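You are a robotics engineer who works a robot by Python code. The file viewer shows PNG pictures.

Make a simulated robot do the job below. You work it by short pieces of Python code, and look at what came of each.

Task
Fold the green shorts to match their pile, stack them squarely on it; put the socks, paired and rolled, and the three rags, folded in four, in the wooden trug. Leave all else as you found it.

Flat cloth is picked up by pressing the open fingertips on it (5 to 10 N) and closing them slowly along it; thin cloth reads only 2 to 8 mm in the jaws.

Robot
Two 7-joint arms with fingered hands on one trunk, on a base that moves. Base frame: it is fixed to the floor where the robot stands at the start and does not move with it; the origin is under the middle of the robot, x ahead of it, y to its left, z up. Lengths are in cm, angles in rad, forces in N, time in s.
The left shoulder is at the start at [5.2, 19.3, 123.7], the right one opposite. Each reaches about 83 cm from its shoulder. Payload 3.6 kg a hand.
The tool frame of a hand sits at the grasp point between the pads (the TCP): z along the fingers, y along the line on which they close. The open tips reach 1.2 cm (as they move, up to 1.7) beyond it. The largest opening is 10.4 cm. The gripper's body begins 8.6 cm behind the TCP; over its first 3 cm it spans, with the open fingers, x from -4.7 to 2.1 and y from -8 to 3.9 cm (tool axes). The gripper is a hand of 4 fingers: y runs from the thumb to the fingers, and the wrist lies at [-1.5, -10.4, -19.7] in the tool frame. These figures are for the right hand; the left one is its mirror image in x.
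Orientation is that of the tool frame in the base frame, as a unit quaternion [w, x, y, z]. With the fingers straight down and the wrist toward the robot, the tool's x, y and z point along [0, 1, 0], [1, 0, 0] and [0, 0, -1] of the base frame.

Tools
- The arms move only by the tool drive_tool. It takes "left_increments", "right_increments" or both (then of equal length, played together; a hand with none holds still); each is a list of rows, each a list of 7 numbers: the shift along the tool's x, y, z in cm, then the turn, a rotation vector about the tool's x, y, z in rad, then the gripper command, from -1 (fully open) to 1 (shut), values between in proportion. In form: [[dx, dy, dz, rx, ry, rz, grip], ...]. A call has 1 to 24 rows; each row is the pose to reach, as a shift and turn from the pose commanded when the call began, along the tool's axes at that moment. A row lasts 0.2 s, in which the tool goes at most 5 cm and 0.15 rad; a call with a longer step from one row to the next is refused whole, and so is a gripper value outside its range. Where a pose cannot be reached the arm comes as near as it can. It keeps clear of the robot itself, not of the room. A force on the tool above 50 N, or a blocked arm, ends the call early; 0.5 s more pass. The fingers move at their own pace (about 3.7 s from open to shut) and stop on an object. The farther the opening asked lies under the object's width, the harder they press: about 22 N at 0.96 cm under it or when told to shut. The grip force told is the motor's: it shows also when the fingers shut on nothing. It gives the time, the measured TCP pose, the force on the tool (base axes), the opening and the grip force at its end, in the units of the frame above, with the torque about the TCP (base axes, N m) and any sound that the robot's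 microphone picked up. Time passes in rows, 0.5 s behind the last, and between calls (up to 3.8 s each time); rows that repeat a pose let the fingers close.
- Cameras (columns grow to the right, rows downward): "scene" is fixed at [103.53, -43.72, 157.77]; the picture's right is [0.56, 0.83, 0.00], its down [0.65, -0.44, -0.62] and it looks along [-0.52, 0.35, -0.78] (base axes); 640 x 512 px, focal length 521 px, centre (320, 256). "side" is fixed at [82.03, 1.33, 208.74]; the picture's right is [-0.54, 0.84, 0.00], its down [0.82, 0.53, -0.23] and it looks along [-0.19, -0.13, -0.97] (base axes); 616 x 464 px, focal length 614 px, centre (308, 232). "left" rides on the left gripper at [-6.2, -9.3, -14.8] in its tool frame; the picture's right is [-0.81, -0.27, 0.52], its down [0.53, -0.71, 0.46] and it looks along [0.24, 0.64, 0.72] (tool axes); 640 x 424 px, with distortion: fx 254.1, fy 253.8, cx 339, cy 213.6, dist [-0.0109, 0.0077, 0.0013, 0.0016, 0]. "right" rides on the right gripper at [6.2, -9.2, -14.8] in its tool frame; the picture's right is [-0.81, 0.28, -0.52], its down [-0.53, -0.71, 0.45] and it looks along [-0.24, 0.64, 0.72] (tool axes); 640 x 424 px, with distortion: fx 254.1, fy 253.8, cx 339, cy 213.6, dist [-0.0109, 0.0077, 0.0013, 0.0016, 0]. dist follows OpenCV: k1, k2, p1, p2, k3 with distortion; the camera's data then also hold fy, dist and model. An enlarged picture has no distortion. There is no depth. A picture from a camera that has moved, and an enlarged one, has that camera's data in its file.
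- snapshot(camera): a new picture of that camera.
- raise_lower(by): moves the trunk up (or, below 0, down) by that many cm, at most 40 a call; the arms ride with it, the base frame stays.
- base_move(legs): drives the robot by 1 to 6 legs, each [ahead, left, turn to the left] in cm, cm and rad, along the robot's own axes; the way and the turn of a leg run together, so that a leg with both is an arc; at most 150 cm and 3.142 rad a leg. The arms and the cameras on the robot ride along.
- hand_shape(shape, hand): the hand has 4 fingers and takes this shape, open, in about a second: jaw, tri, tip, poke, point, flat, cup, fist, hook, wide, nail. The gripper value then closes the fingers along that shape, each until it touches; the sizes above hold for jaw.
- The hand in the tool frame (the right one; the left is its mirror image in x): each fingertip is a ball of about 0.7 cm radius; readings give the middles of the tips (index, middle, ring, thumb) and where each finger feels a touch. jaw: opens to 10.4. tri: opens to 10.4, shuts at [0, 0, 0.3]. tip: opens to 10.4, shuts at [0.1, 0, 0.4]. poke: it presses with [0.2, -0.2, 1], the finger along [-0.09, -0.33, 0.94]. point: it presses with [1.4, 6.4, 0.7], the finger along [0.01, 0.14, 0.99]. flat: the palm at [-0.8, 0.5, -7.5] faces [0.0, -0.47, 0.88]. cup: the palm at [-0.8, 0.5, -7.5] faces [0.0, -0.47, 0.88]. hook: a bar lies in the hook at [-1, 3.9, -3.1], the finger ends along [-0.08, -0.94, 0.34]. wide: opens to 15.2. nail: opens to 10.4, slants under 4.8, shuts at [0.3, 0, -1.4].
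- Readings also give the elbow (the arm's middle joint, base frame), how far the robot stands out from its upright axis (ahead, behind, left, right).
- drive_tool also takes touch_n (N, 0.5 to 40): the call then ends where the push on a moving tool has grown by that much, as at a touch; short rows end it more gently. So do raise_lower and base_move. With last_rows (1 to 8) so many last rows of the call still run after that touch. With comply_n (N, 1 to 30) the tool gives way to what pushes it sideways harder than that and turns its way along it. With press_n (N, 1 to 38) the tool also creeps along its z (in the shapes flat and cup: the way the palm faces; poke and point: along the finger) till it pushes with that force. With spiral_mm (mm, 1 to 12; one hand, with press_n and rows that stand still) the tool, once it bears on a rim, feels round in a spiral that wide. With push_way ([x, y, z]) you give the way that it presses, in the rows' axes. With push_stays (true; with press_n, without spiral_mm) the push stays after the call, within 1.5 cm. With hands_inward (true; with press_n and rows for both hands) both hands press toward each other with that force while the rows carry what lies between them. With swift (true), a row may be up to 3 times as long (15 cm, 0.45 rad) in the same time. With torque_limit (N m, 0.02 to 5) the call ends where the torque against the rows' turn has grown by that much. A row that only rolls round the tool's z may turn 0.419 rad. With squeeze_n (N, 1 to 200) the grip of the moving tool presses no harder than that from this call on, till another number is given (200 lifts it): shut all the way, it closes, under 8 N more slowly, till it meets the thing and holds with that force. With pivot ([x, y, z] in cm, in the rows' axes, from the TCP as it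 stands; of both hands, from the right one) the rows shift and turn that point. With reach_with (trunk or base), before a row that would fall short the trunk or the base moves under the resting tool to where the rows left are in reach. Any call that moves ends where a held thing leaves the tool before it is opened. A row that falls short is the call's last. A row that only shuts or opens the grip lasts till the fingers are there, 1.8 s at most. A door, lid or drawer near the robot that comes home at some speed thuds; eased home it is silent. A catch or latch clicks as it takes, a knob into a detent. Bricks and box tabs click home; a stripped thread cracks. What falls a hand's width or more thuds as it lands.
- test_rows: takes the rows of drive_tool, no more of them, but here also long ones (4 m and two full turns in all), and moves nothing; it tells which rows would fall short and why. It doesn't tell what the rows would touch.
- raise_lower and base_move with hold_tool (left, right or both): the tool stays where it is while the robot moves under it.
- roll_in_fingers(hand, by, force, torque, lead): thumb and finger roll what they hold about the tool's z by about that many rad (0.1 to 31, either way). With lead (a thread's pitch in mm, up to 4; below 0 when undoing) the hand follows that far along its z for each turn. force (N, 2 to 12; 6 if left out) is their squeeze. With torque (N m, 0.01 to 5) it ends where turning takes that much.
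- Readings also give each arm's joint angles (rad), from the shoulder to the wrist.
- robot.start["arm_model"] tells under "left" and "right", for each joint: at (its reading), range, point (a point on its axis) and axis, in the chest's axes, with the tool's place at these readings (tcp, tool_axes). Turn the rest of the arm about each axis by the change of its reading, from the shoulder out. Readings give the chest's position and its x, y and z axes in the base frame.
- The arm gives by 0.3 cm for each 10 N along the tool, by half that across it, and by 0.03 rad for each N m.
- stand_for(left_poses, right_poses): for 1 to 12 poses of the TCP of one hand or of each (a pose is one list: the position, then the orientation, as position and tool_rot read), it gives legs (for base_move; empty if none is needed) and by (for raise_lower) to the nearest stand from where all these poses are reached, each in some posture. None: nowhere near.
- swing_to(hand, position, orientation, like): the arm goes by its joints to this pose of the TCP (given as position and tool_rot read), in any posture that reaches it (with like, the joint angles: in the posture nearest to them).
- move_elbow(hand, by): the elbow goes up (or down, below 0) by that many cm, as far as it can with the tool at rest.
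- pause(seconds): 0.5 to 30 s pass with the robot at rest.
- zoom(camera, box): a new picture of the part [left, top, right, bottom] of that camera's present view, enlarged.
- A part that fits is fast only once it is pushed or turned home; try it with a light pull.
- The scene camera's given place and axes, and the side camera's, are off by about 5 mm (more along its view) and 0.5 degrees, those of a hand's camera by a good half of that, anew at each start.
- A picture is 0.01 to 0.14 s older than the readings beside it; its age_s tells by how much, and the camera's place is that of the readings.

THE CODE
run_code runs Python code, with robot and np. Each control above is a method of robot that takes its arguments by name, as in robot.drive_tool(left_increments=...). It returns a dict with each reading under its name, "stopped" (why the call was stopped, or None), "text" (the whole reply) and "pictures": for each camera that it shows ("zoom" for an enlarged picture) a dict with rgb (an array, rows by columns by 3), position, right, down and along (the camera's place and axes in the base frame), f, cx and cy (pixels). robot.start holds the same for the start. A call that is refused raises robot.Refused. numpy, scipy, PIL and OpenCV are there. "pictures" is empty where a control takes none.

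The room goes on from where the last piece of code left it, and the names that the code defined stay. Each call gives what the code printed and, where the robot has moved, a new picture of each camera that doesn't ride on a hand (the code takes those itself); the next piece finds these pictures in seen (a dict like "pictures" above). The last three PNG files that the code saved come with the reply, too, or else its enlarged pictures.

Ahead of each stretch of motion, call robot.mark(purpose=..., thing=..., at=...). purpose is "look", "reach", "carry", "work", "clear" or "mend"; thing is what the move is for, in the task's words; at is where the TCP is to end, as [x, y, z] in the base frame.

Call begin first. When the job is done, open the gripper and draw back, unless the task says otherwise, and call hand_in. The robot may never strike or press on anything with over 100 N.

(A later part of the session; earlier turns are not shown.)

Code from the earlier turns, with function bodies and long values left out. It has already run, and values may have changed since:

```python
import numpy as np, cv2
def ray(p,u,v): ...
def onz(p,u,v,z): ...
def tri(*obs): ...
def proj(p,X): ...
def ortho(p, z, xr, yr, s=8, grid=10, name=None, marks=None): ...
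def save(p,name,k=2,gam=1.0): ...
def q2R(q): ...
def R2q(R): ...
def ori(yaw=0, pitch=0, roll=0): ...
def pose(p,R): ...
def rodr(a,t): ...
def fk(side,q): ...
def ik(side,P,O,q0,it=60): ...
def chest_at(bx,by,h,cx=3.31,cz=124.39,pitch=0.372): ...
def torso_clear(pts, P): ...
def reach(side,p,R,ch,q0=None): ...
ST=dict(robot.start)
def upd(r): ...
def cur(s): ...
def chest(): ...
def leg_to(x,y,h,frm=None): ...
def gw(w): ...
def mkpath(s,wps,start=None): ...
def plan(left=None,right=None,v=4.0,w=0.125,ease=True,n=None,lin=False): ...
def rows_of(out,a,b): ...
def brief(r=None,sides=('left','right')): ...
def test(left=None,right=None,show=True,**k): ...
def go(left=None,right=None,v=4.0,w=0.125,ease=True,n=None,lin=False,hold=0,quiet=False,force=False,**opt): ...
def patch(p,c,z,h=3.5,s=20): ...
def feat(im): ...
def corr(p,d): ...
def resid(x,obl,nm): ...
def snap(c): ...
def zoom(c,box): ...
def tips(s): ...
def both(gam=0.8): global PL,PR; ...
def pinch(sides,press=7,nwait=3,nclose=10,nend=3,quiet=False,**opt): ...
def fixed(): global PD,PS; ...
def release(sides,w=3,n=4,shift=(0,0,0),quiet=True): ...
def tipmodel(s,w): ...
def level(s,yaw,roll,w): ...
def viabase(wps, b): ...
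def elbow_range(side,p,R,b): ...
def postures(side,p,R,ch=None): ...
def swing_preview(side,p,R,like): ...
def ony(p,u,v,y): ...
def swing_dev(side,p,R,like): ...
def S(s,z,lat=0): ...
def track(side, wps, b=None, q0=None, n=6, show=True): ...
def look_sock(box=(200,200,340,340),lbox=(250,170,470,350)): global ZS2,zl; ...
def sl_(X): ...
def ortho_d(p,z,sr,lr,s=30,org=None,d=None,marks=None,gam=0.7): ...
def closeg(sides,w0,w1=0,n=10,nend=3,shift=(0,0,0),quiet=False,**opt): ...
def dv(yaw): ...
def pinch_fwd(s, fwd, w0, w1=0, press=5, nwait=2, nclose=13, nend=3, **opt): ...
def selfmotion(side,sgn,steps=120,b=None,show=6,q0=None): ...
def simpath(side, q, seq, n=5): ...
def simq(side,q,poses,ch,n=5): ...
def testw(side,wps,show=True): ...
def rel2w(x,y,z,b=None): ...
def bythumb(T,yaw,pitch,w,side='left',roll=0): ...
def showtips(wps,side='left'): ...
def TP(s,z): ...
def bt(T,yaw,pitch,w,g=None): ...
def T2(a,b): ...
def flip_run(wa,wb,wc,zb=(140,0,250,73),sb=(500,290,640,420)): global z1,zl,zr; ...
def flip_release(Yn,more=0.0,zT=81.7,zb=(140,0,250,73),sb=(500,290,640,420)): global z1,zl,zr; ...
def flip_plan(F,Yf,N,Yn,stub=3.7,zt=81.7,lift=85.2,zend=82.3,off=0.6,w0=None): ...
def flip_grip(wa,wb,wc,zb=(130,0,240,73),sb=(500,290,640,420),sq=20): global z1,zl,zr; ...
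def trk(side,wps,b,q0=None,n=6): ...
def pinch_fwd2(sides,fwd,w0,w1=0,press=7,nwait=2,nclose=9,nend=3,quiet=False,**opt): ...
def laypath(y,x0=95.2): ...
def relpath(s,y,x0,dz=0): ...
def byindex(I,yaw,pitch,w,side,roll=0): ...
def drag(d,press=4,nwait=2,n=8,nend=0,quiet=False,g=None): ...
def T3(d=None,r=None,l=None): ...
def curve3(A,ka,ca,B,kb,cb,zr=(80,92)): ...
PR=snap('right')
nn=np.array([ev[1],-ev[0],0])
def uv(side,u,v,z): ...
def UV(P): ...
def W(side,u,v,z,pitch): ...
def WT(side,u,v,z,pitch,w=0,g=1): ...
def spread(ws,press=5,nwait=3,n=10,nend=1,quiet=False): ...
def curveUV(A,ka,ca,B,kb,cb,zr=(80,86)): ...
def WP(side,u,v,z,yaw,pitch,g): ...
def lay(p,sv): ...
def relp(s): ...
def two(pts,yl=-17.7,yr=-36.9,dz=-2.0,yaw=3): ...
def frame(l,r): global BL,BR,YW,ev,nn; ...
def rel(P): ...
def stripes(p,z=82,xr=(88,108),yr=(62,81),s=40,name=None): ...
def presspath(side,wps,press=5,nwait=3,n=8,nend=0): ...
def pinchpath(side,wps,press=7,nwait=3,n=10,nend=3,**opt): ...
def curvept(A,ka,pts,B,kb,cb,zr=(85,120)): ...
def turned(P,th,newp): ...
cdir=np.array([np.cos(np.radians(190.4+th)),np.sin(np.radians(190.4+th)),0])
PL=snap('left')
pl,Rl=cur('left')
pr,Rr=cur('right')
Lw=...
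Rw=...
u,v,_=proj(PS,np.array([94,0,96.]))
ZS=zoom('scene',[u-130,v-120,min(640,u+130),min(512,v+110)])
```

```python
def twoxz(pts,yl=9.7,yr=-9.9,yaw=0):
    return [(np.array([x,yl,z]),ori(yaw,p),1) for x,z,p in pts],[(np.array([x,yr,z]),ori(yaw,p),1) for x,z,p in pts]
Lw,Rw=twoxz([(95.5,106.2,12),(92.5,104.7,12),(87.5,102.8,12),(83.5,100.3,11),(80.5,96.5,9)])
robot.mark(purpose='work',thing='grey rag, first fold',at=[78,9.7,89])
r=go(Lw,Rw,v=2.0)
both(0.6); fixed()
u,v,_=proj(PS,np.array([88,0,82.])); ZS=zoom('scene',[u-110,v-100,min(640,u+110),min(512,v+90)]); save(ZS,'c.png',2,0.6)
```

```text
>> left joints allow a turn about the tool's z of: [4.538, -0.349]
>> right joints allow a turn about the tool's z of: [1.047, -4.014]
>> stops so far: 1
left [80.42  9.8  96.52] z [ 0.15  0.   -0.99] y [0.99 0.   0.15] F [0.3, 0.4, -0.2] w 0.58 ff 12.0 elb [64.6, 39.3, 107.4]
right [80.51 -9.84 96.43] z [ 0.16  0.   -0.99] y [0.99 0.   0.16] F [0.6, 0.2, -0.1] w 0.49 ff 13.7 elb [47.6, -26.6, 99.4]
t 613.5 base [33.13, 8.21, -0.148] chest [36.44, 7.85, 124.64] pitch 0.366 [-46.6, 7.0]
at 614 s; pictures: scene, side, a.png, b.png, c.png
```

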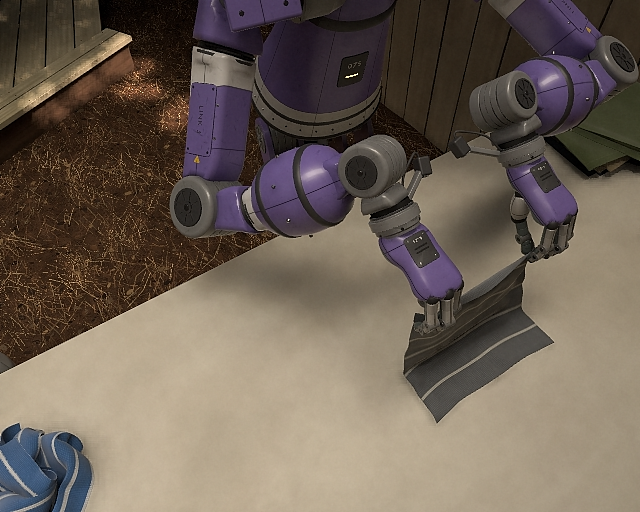

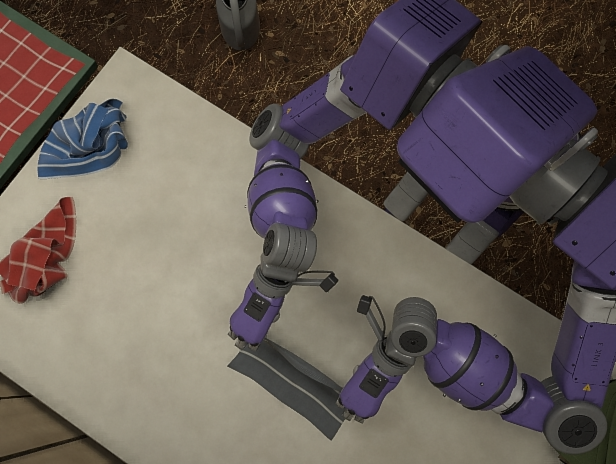

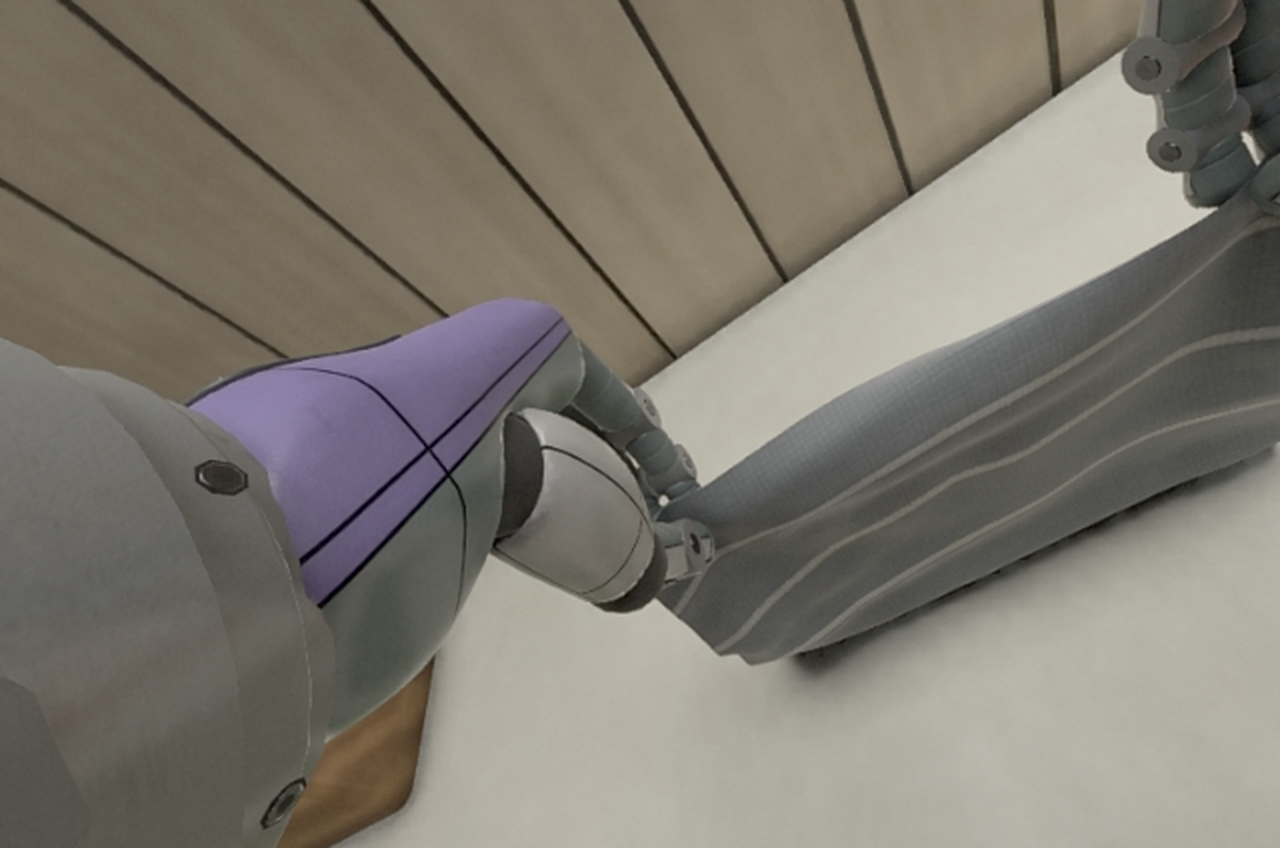

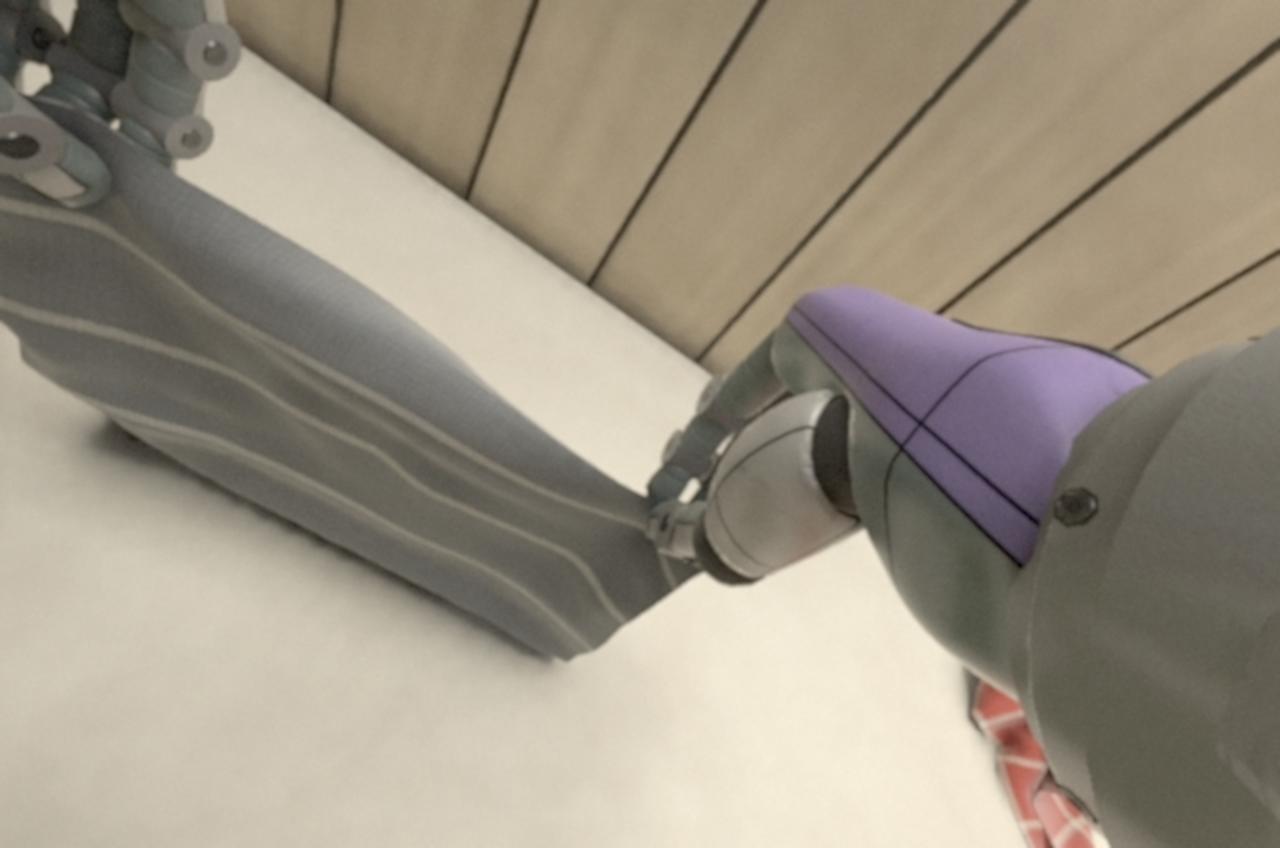

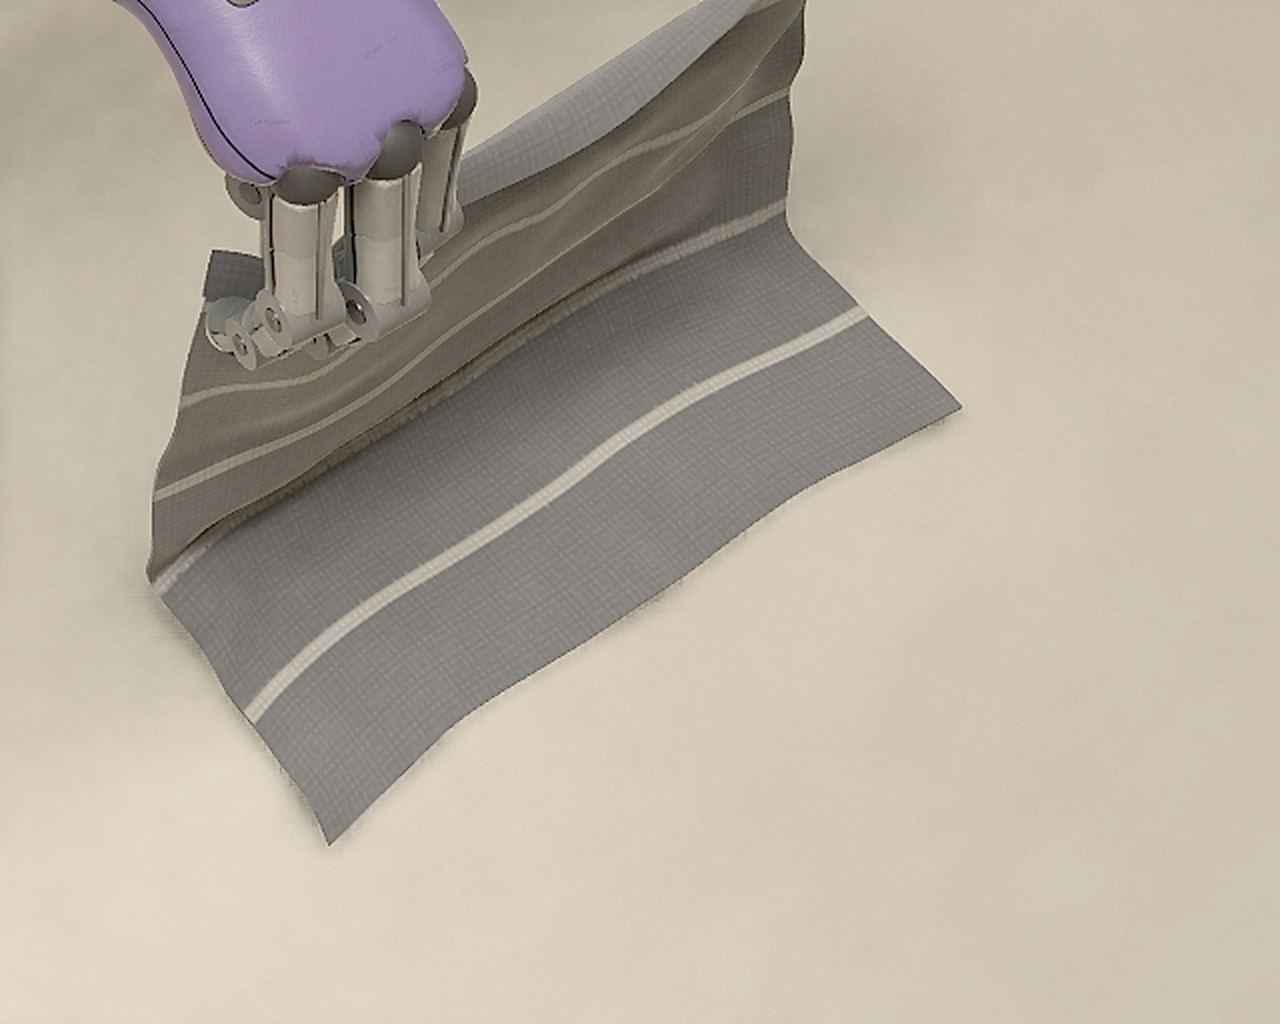

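```python
l=onz(ZS,961/2,407/2,80.25); r_=onz(ZS,330/2,845/2,80.25); print(l,r_, onz(ZS,660/2,595/2,80.25))
frame(l,r_)
print(UV(cur('left')[0]),UV(cur('right')[0]))
def twouv(pts,vl=2.9,vr=3.1,dul=0,dur=0,yl=0,yr=0):
    return [(uv('left',u+dul,vl,z),ori(YW+yl,p),1) for u,z,p in pts],[(uv('right',u+dur,vr,z),ori(YW+yr,p),1) for u,z,p in pts]
Lw,Rw=twouv([(-13.5,13,5),(-14.8,9.8,2)])
print([w[0].round(1) for w in Lw],[w[0].round(1) for w in Rw]); track('left',Lw); test(Lw,Rw)
```

```text
[90.0281891  12.52471183 80.25      ] [ 89.43872852 -13.00220138  80.25      ] [89.25975684  0.17987312 80.25      ]
yaw -1.3 edge 25.5
[-9.5  2.9 16.5] [-9.  22.6 16.4]
[array([76.5,  9.9, 93. ]), array([75.2, 10. , 89.8])] [array([76. , -9.6, 93. ]), array([74.7, -9.6, 89.8])]
[76. 10. 93.] err 0.0 [ 1.15  0.64 -1.22  2.29  0.24 -1.77  1.4 ] elb [ 63.  40. 106.] marg 0.22
[75. 10. 90.] err 0.0 [ 1.1   0.64 -1.25  2.25  0.23 -1.72  1.42] elb [ 62.  40. 105.] marg 0.26
N 3 | every row is in reach
at 614 s; pictures: scene, side
```

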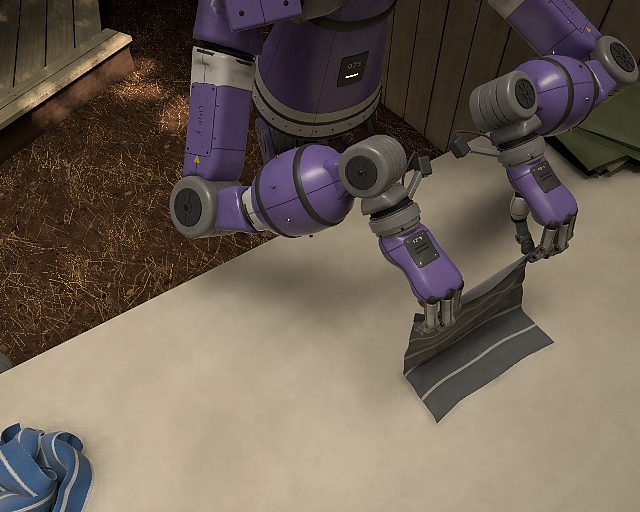

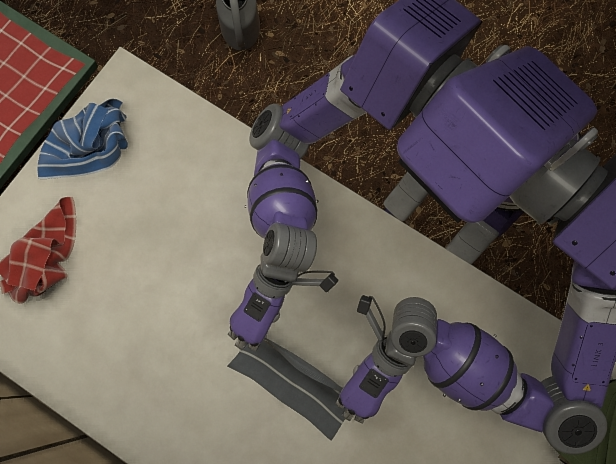

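```python
Lw,Rw=twouv([(-12.8,13,5),(-15,10.2,2)])
r=go(Lw,Rw,v=1.6)
both(0.6); fixed()
u,v,_=proj(PS,np.array([84,0,82.])); ZS=zoom('scene',[u-110,v-100,min(640,u+110),min(512,v+90)]); save(ZS,'c.png',2,0.6)
u,v,_=proj(PD,np.array([83,0,80.])); ZD=zoom('side',[u-90,v-70,u+90,min(464,v+70)]); ortho(ZD,80.25,(68,96),(-18,18),s=30,grid=5,name='b.png');
```

```text
>> left joints allow a turn about the tool's z of: [4.538, -0.349]
>> right joints allow a turn about the tool's z of: [1.047, -4.189]
>> stops so far: 1
left [75.03 10.   90.22] z [ 0.04 -0.   -1.  ] y [ 1.   -0.03  0.04] F [0.3, 0.3, 0.2] w 0.58 ff 12.1 elb [62.1, 40.3, 104.9]
right [74.51 -9.54 90.18] z [ 0.04 -0.   -1.  ] y [ 1.   -0.02  0.04] F [0.5, 0.0, -0.1] w 0.49 ff 14.0 elb [42.6, -27.4, 97.8]
t 615.7 base [33.14, 8.21, -0.148] chest [36.48, 7.85, 124.57] pitch 0.368 [-46.6, 7.0]
at 616 s; pictures: scene, side, a.png, c.png, b.png
```

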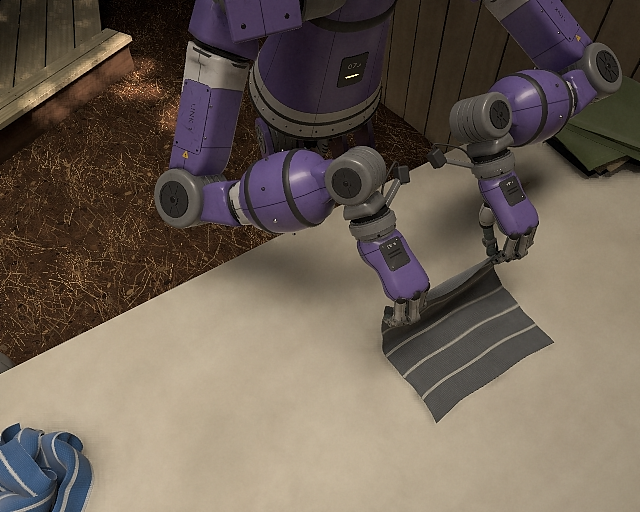

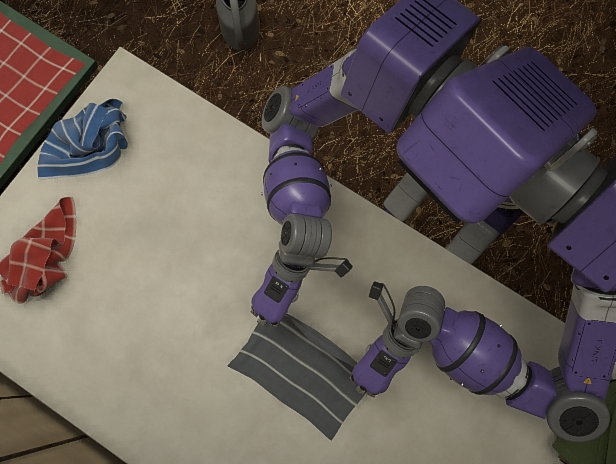

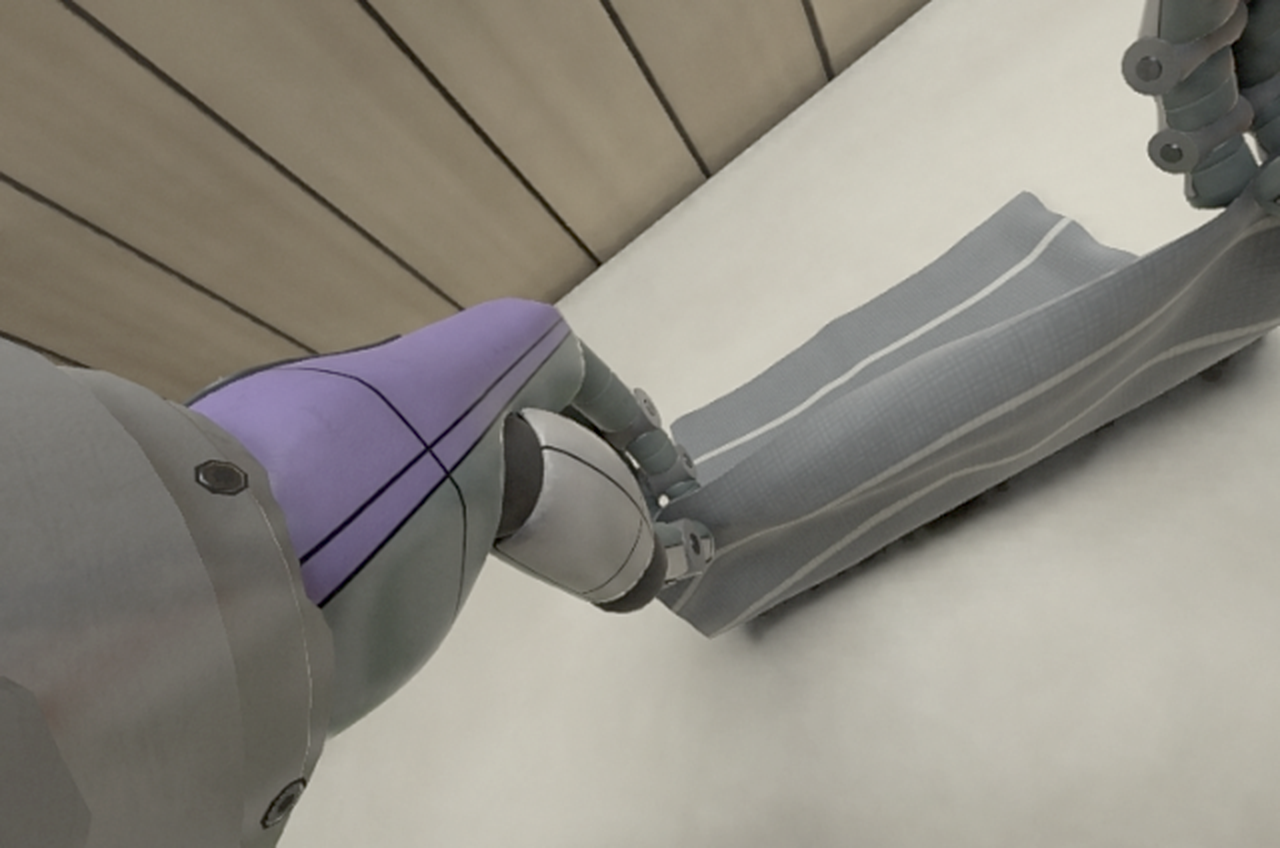

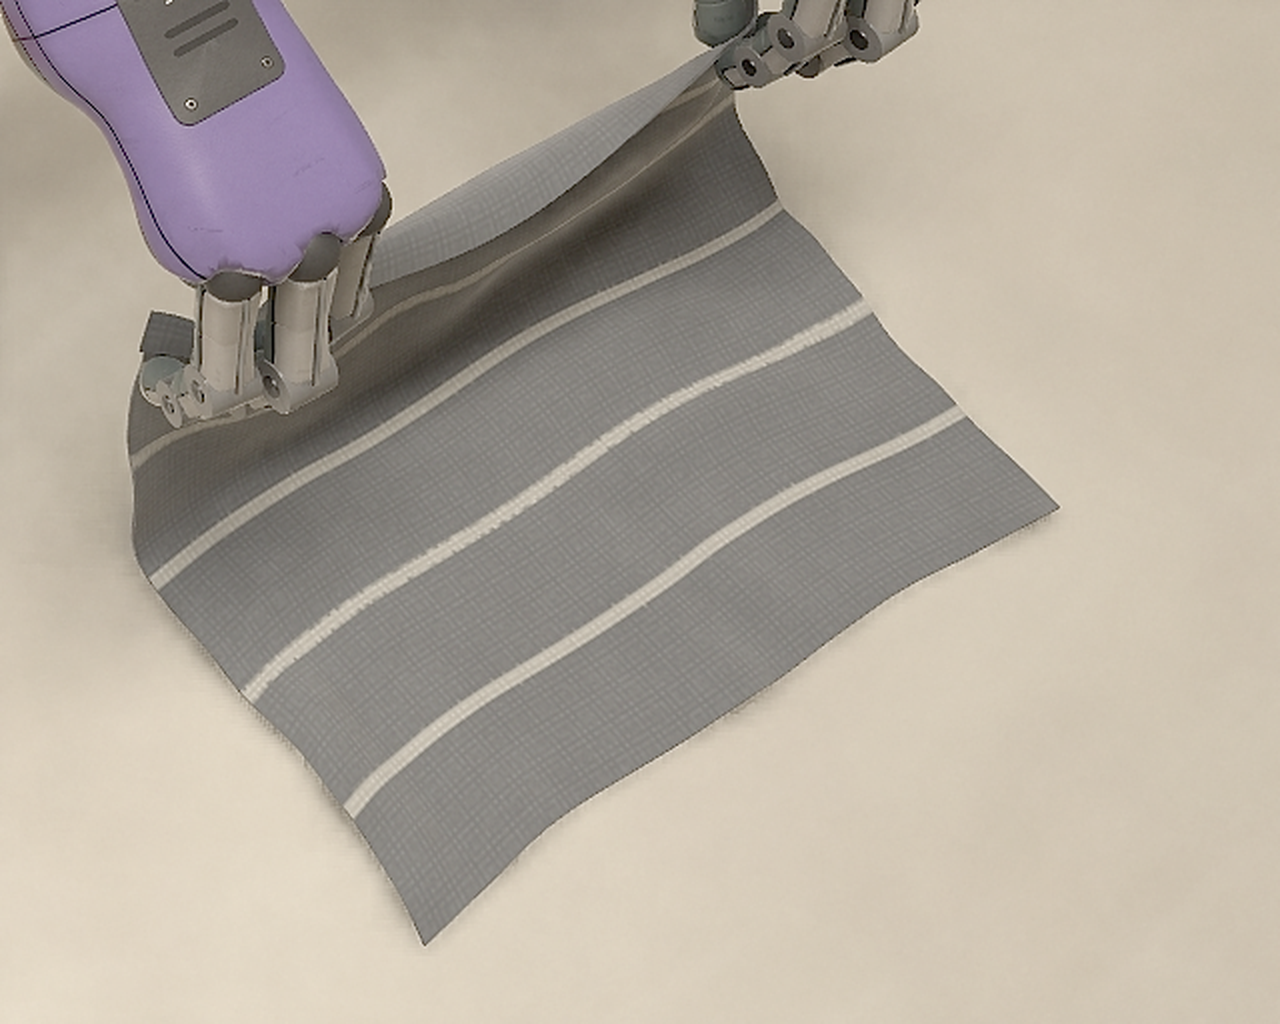

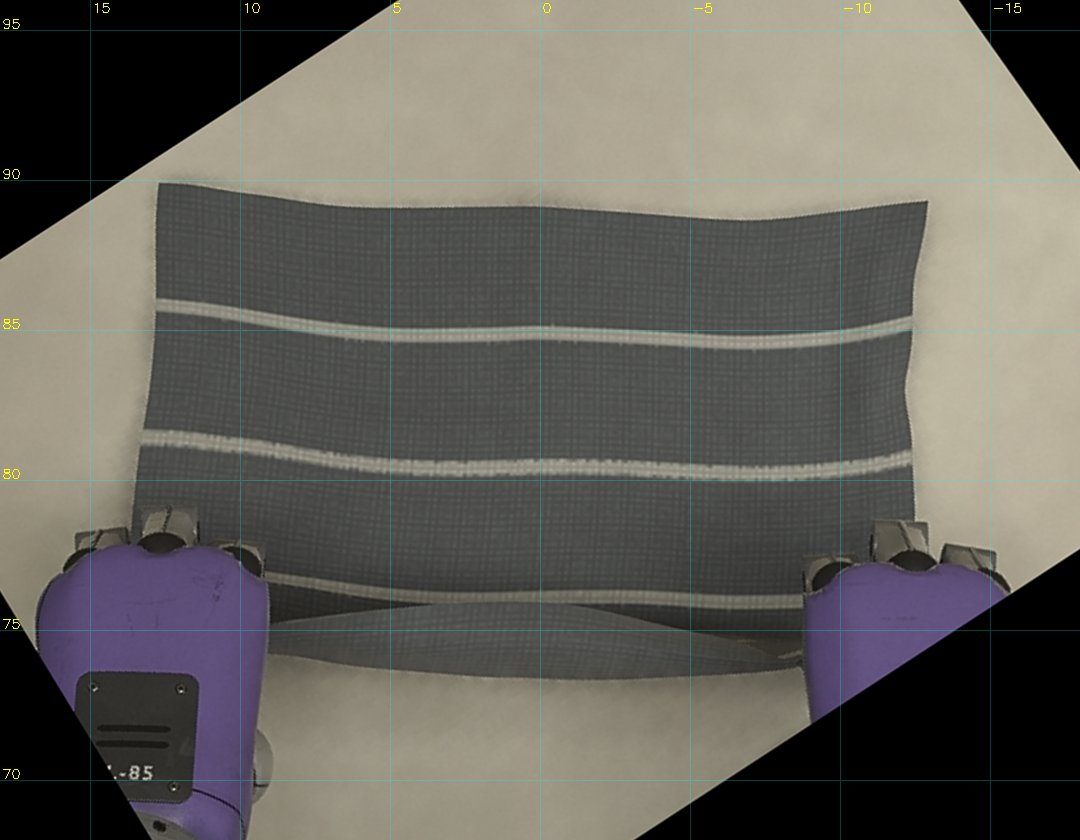

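```python
frame((89.9,12.7),(89.3,-12.9))
pl_=[(-12,10.9,2),(-8.5,9.8,1),(-5.5,7.0,0),(-3.8,4.0,-2),(-3.2,1.9,-3)]
pr_=[(-12.1,10.5,2),(-8.9,9.3,2),(-6.1,6.7,2),(-4.5,3.9,2),(-4.0,1.9,2)]
Lw=[(uv('left',u,2.7,z),ori(YW,p),1) for u,z,p in pl_]; Rw=[(uv('right',u,3.15,z),ori(YW,p),1) for u,z,p in pr_]
robot.mark(purpose='work',thing='grey rag, first fold',at=Lw[-1][0].tolist())
r=go(Lw,Rw,v=1.6)
both(0.6); fixed()
u,v,_=proj(PD,np.array([83,0,80.])); ZD=zoom('side',[u-90,v-70,u+90,min(464,v+70)]); ortho(ZD,80.5,(68,96),(-18,18),s=30,grid=5,name='c.png');
```

```text
yaw -1.3 edge 25.6
>> left joints allow a turn about the tool's z of: [2.269, -1.92]
>> right joints allow a turn about the tool's z of: [1.396, -2.094]
>> stops so far: 1
left [86.63 10.05 81.88] z [-0.05  0.   -1.  ] y [ 1.   -0.03 -0.05] F [0.5, 0.3, 0.0] w 0.58 ff 12.1 elb [63.7, 37.1, 104.9]
right [85.39 -9.65 81.93] z [ 0.04 -0.   -1.  ] y [ 1.   -0.03  0.04] F [0.4, 0.4, 0.2] w 0.49 ff 13.7 elb [48.1, -23.0, 97.7]
t 618.6 base [33.13, 8.21, -0.148] chest [36.43, 7.85, 124.66] pitch 0.366 [-46.6, 7.0]
at 619 s; pictures: scene, side, a.png, b.png, c.png
```

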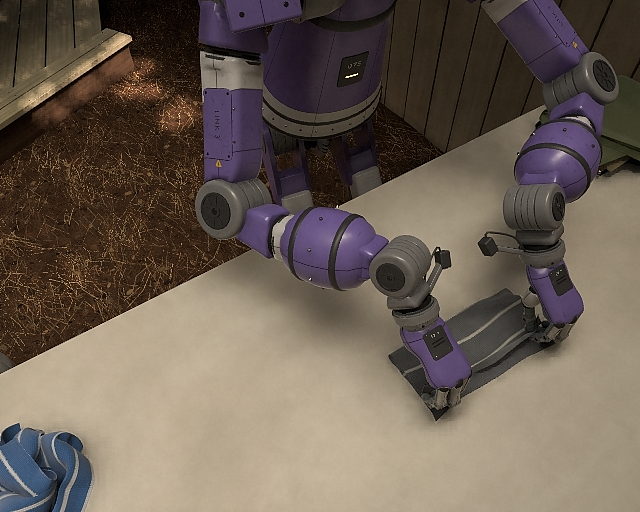

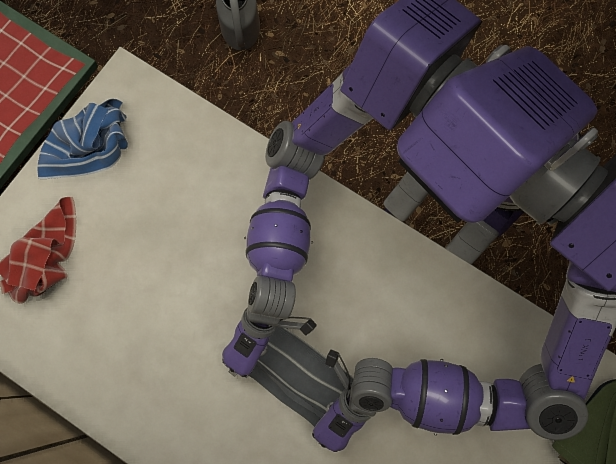

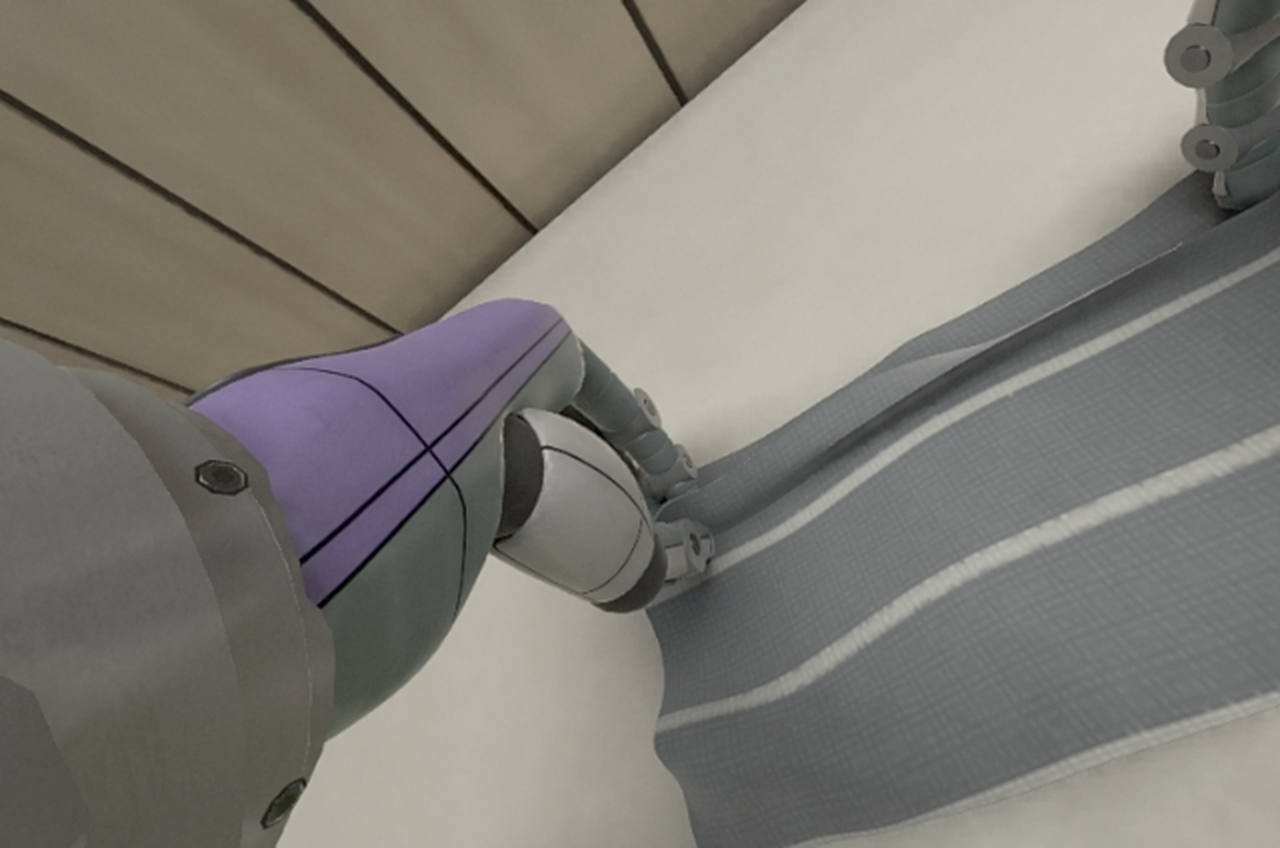

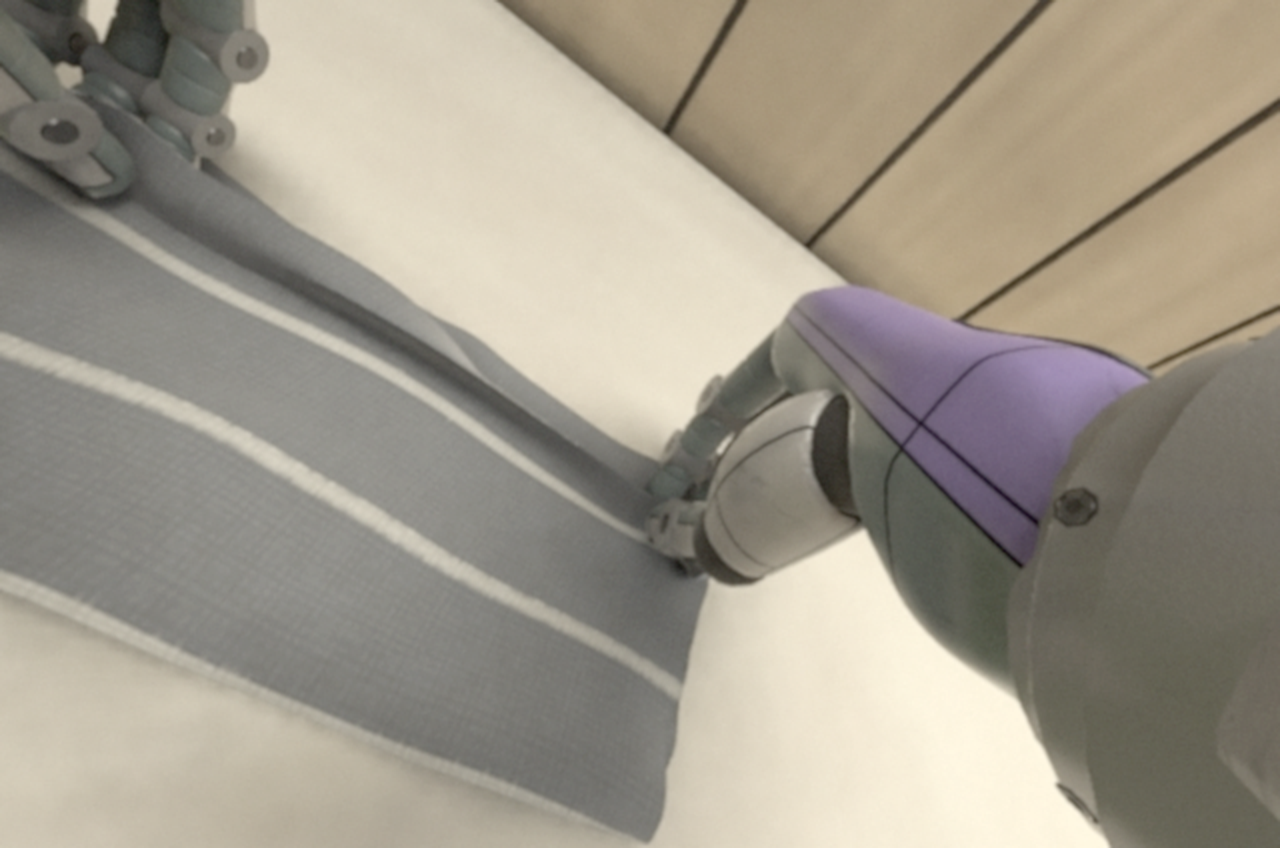

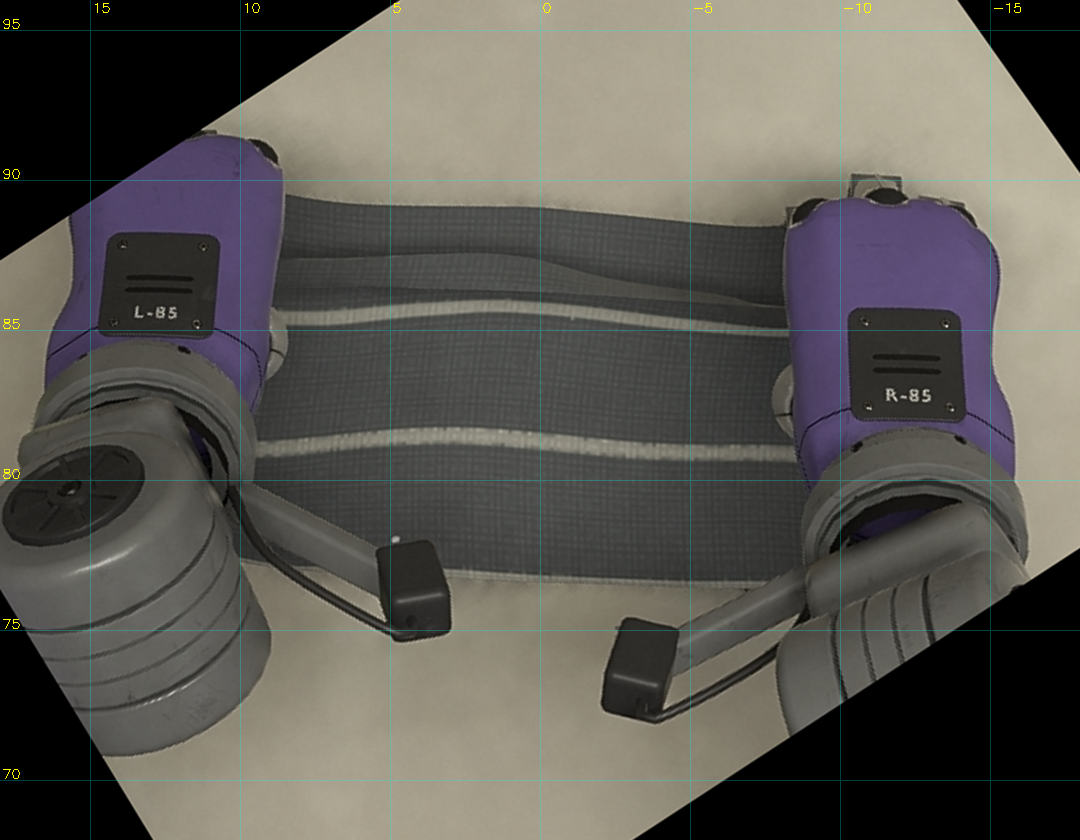

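```python
pl,Rl=cur('left'); pr,Rr=cur('right')
robot.mark(purpose='clear',thing='grey rag',at=(pl+[0.6,0,4]).tolist())
r=release(['left','right'],w=3.4,n=5,shift=tuple(nn*0.8+[0,0,0.3]))
both(0.6); fixed()
u,v,_=proj(PS,np.array([84,0,82.])); ZS=zoom('scene',[u-110,v-100,min(640,u+110),min(512,v+90)]); save(ZS,'c.png',2,0.6)
```

```text
at 620 s; pictures: scene, side, a.png, b.png, c.png
```

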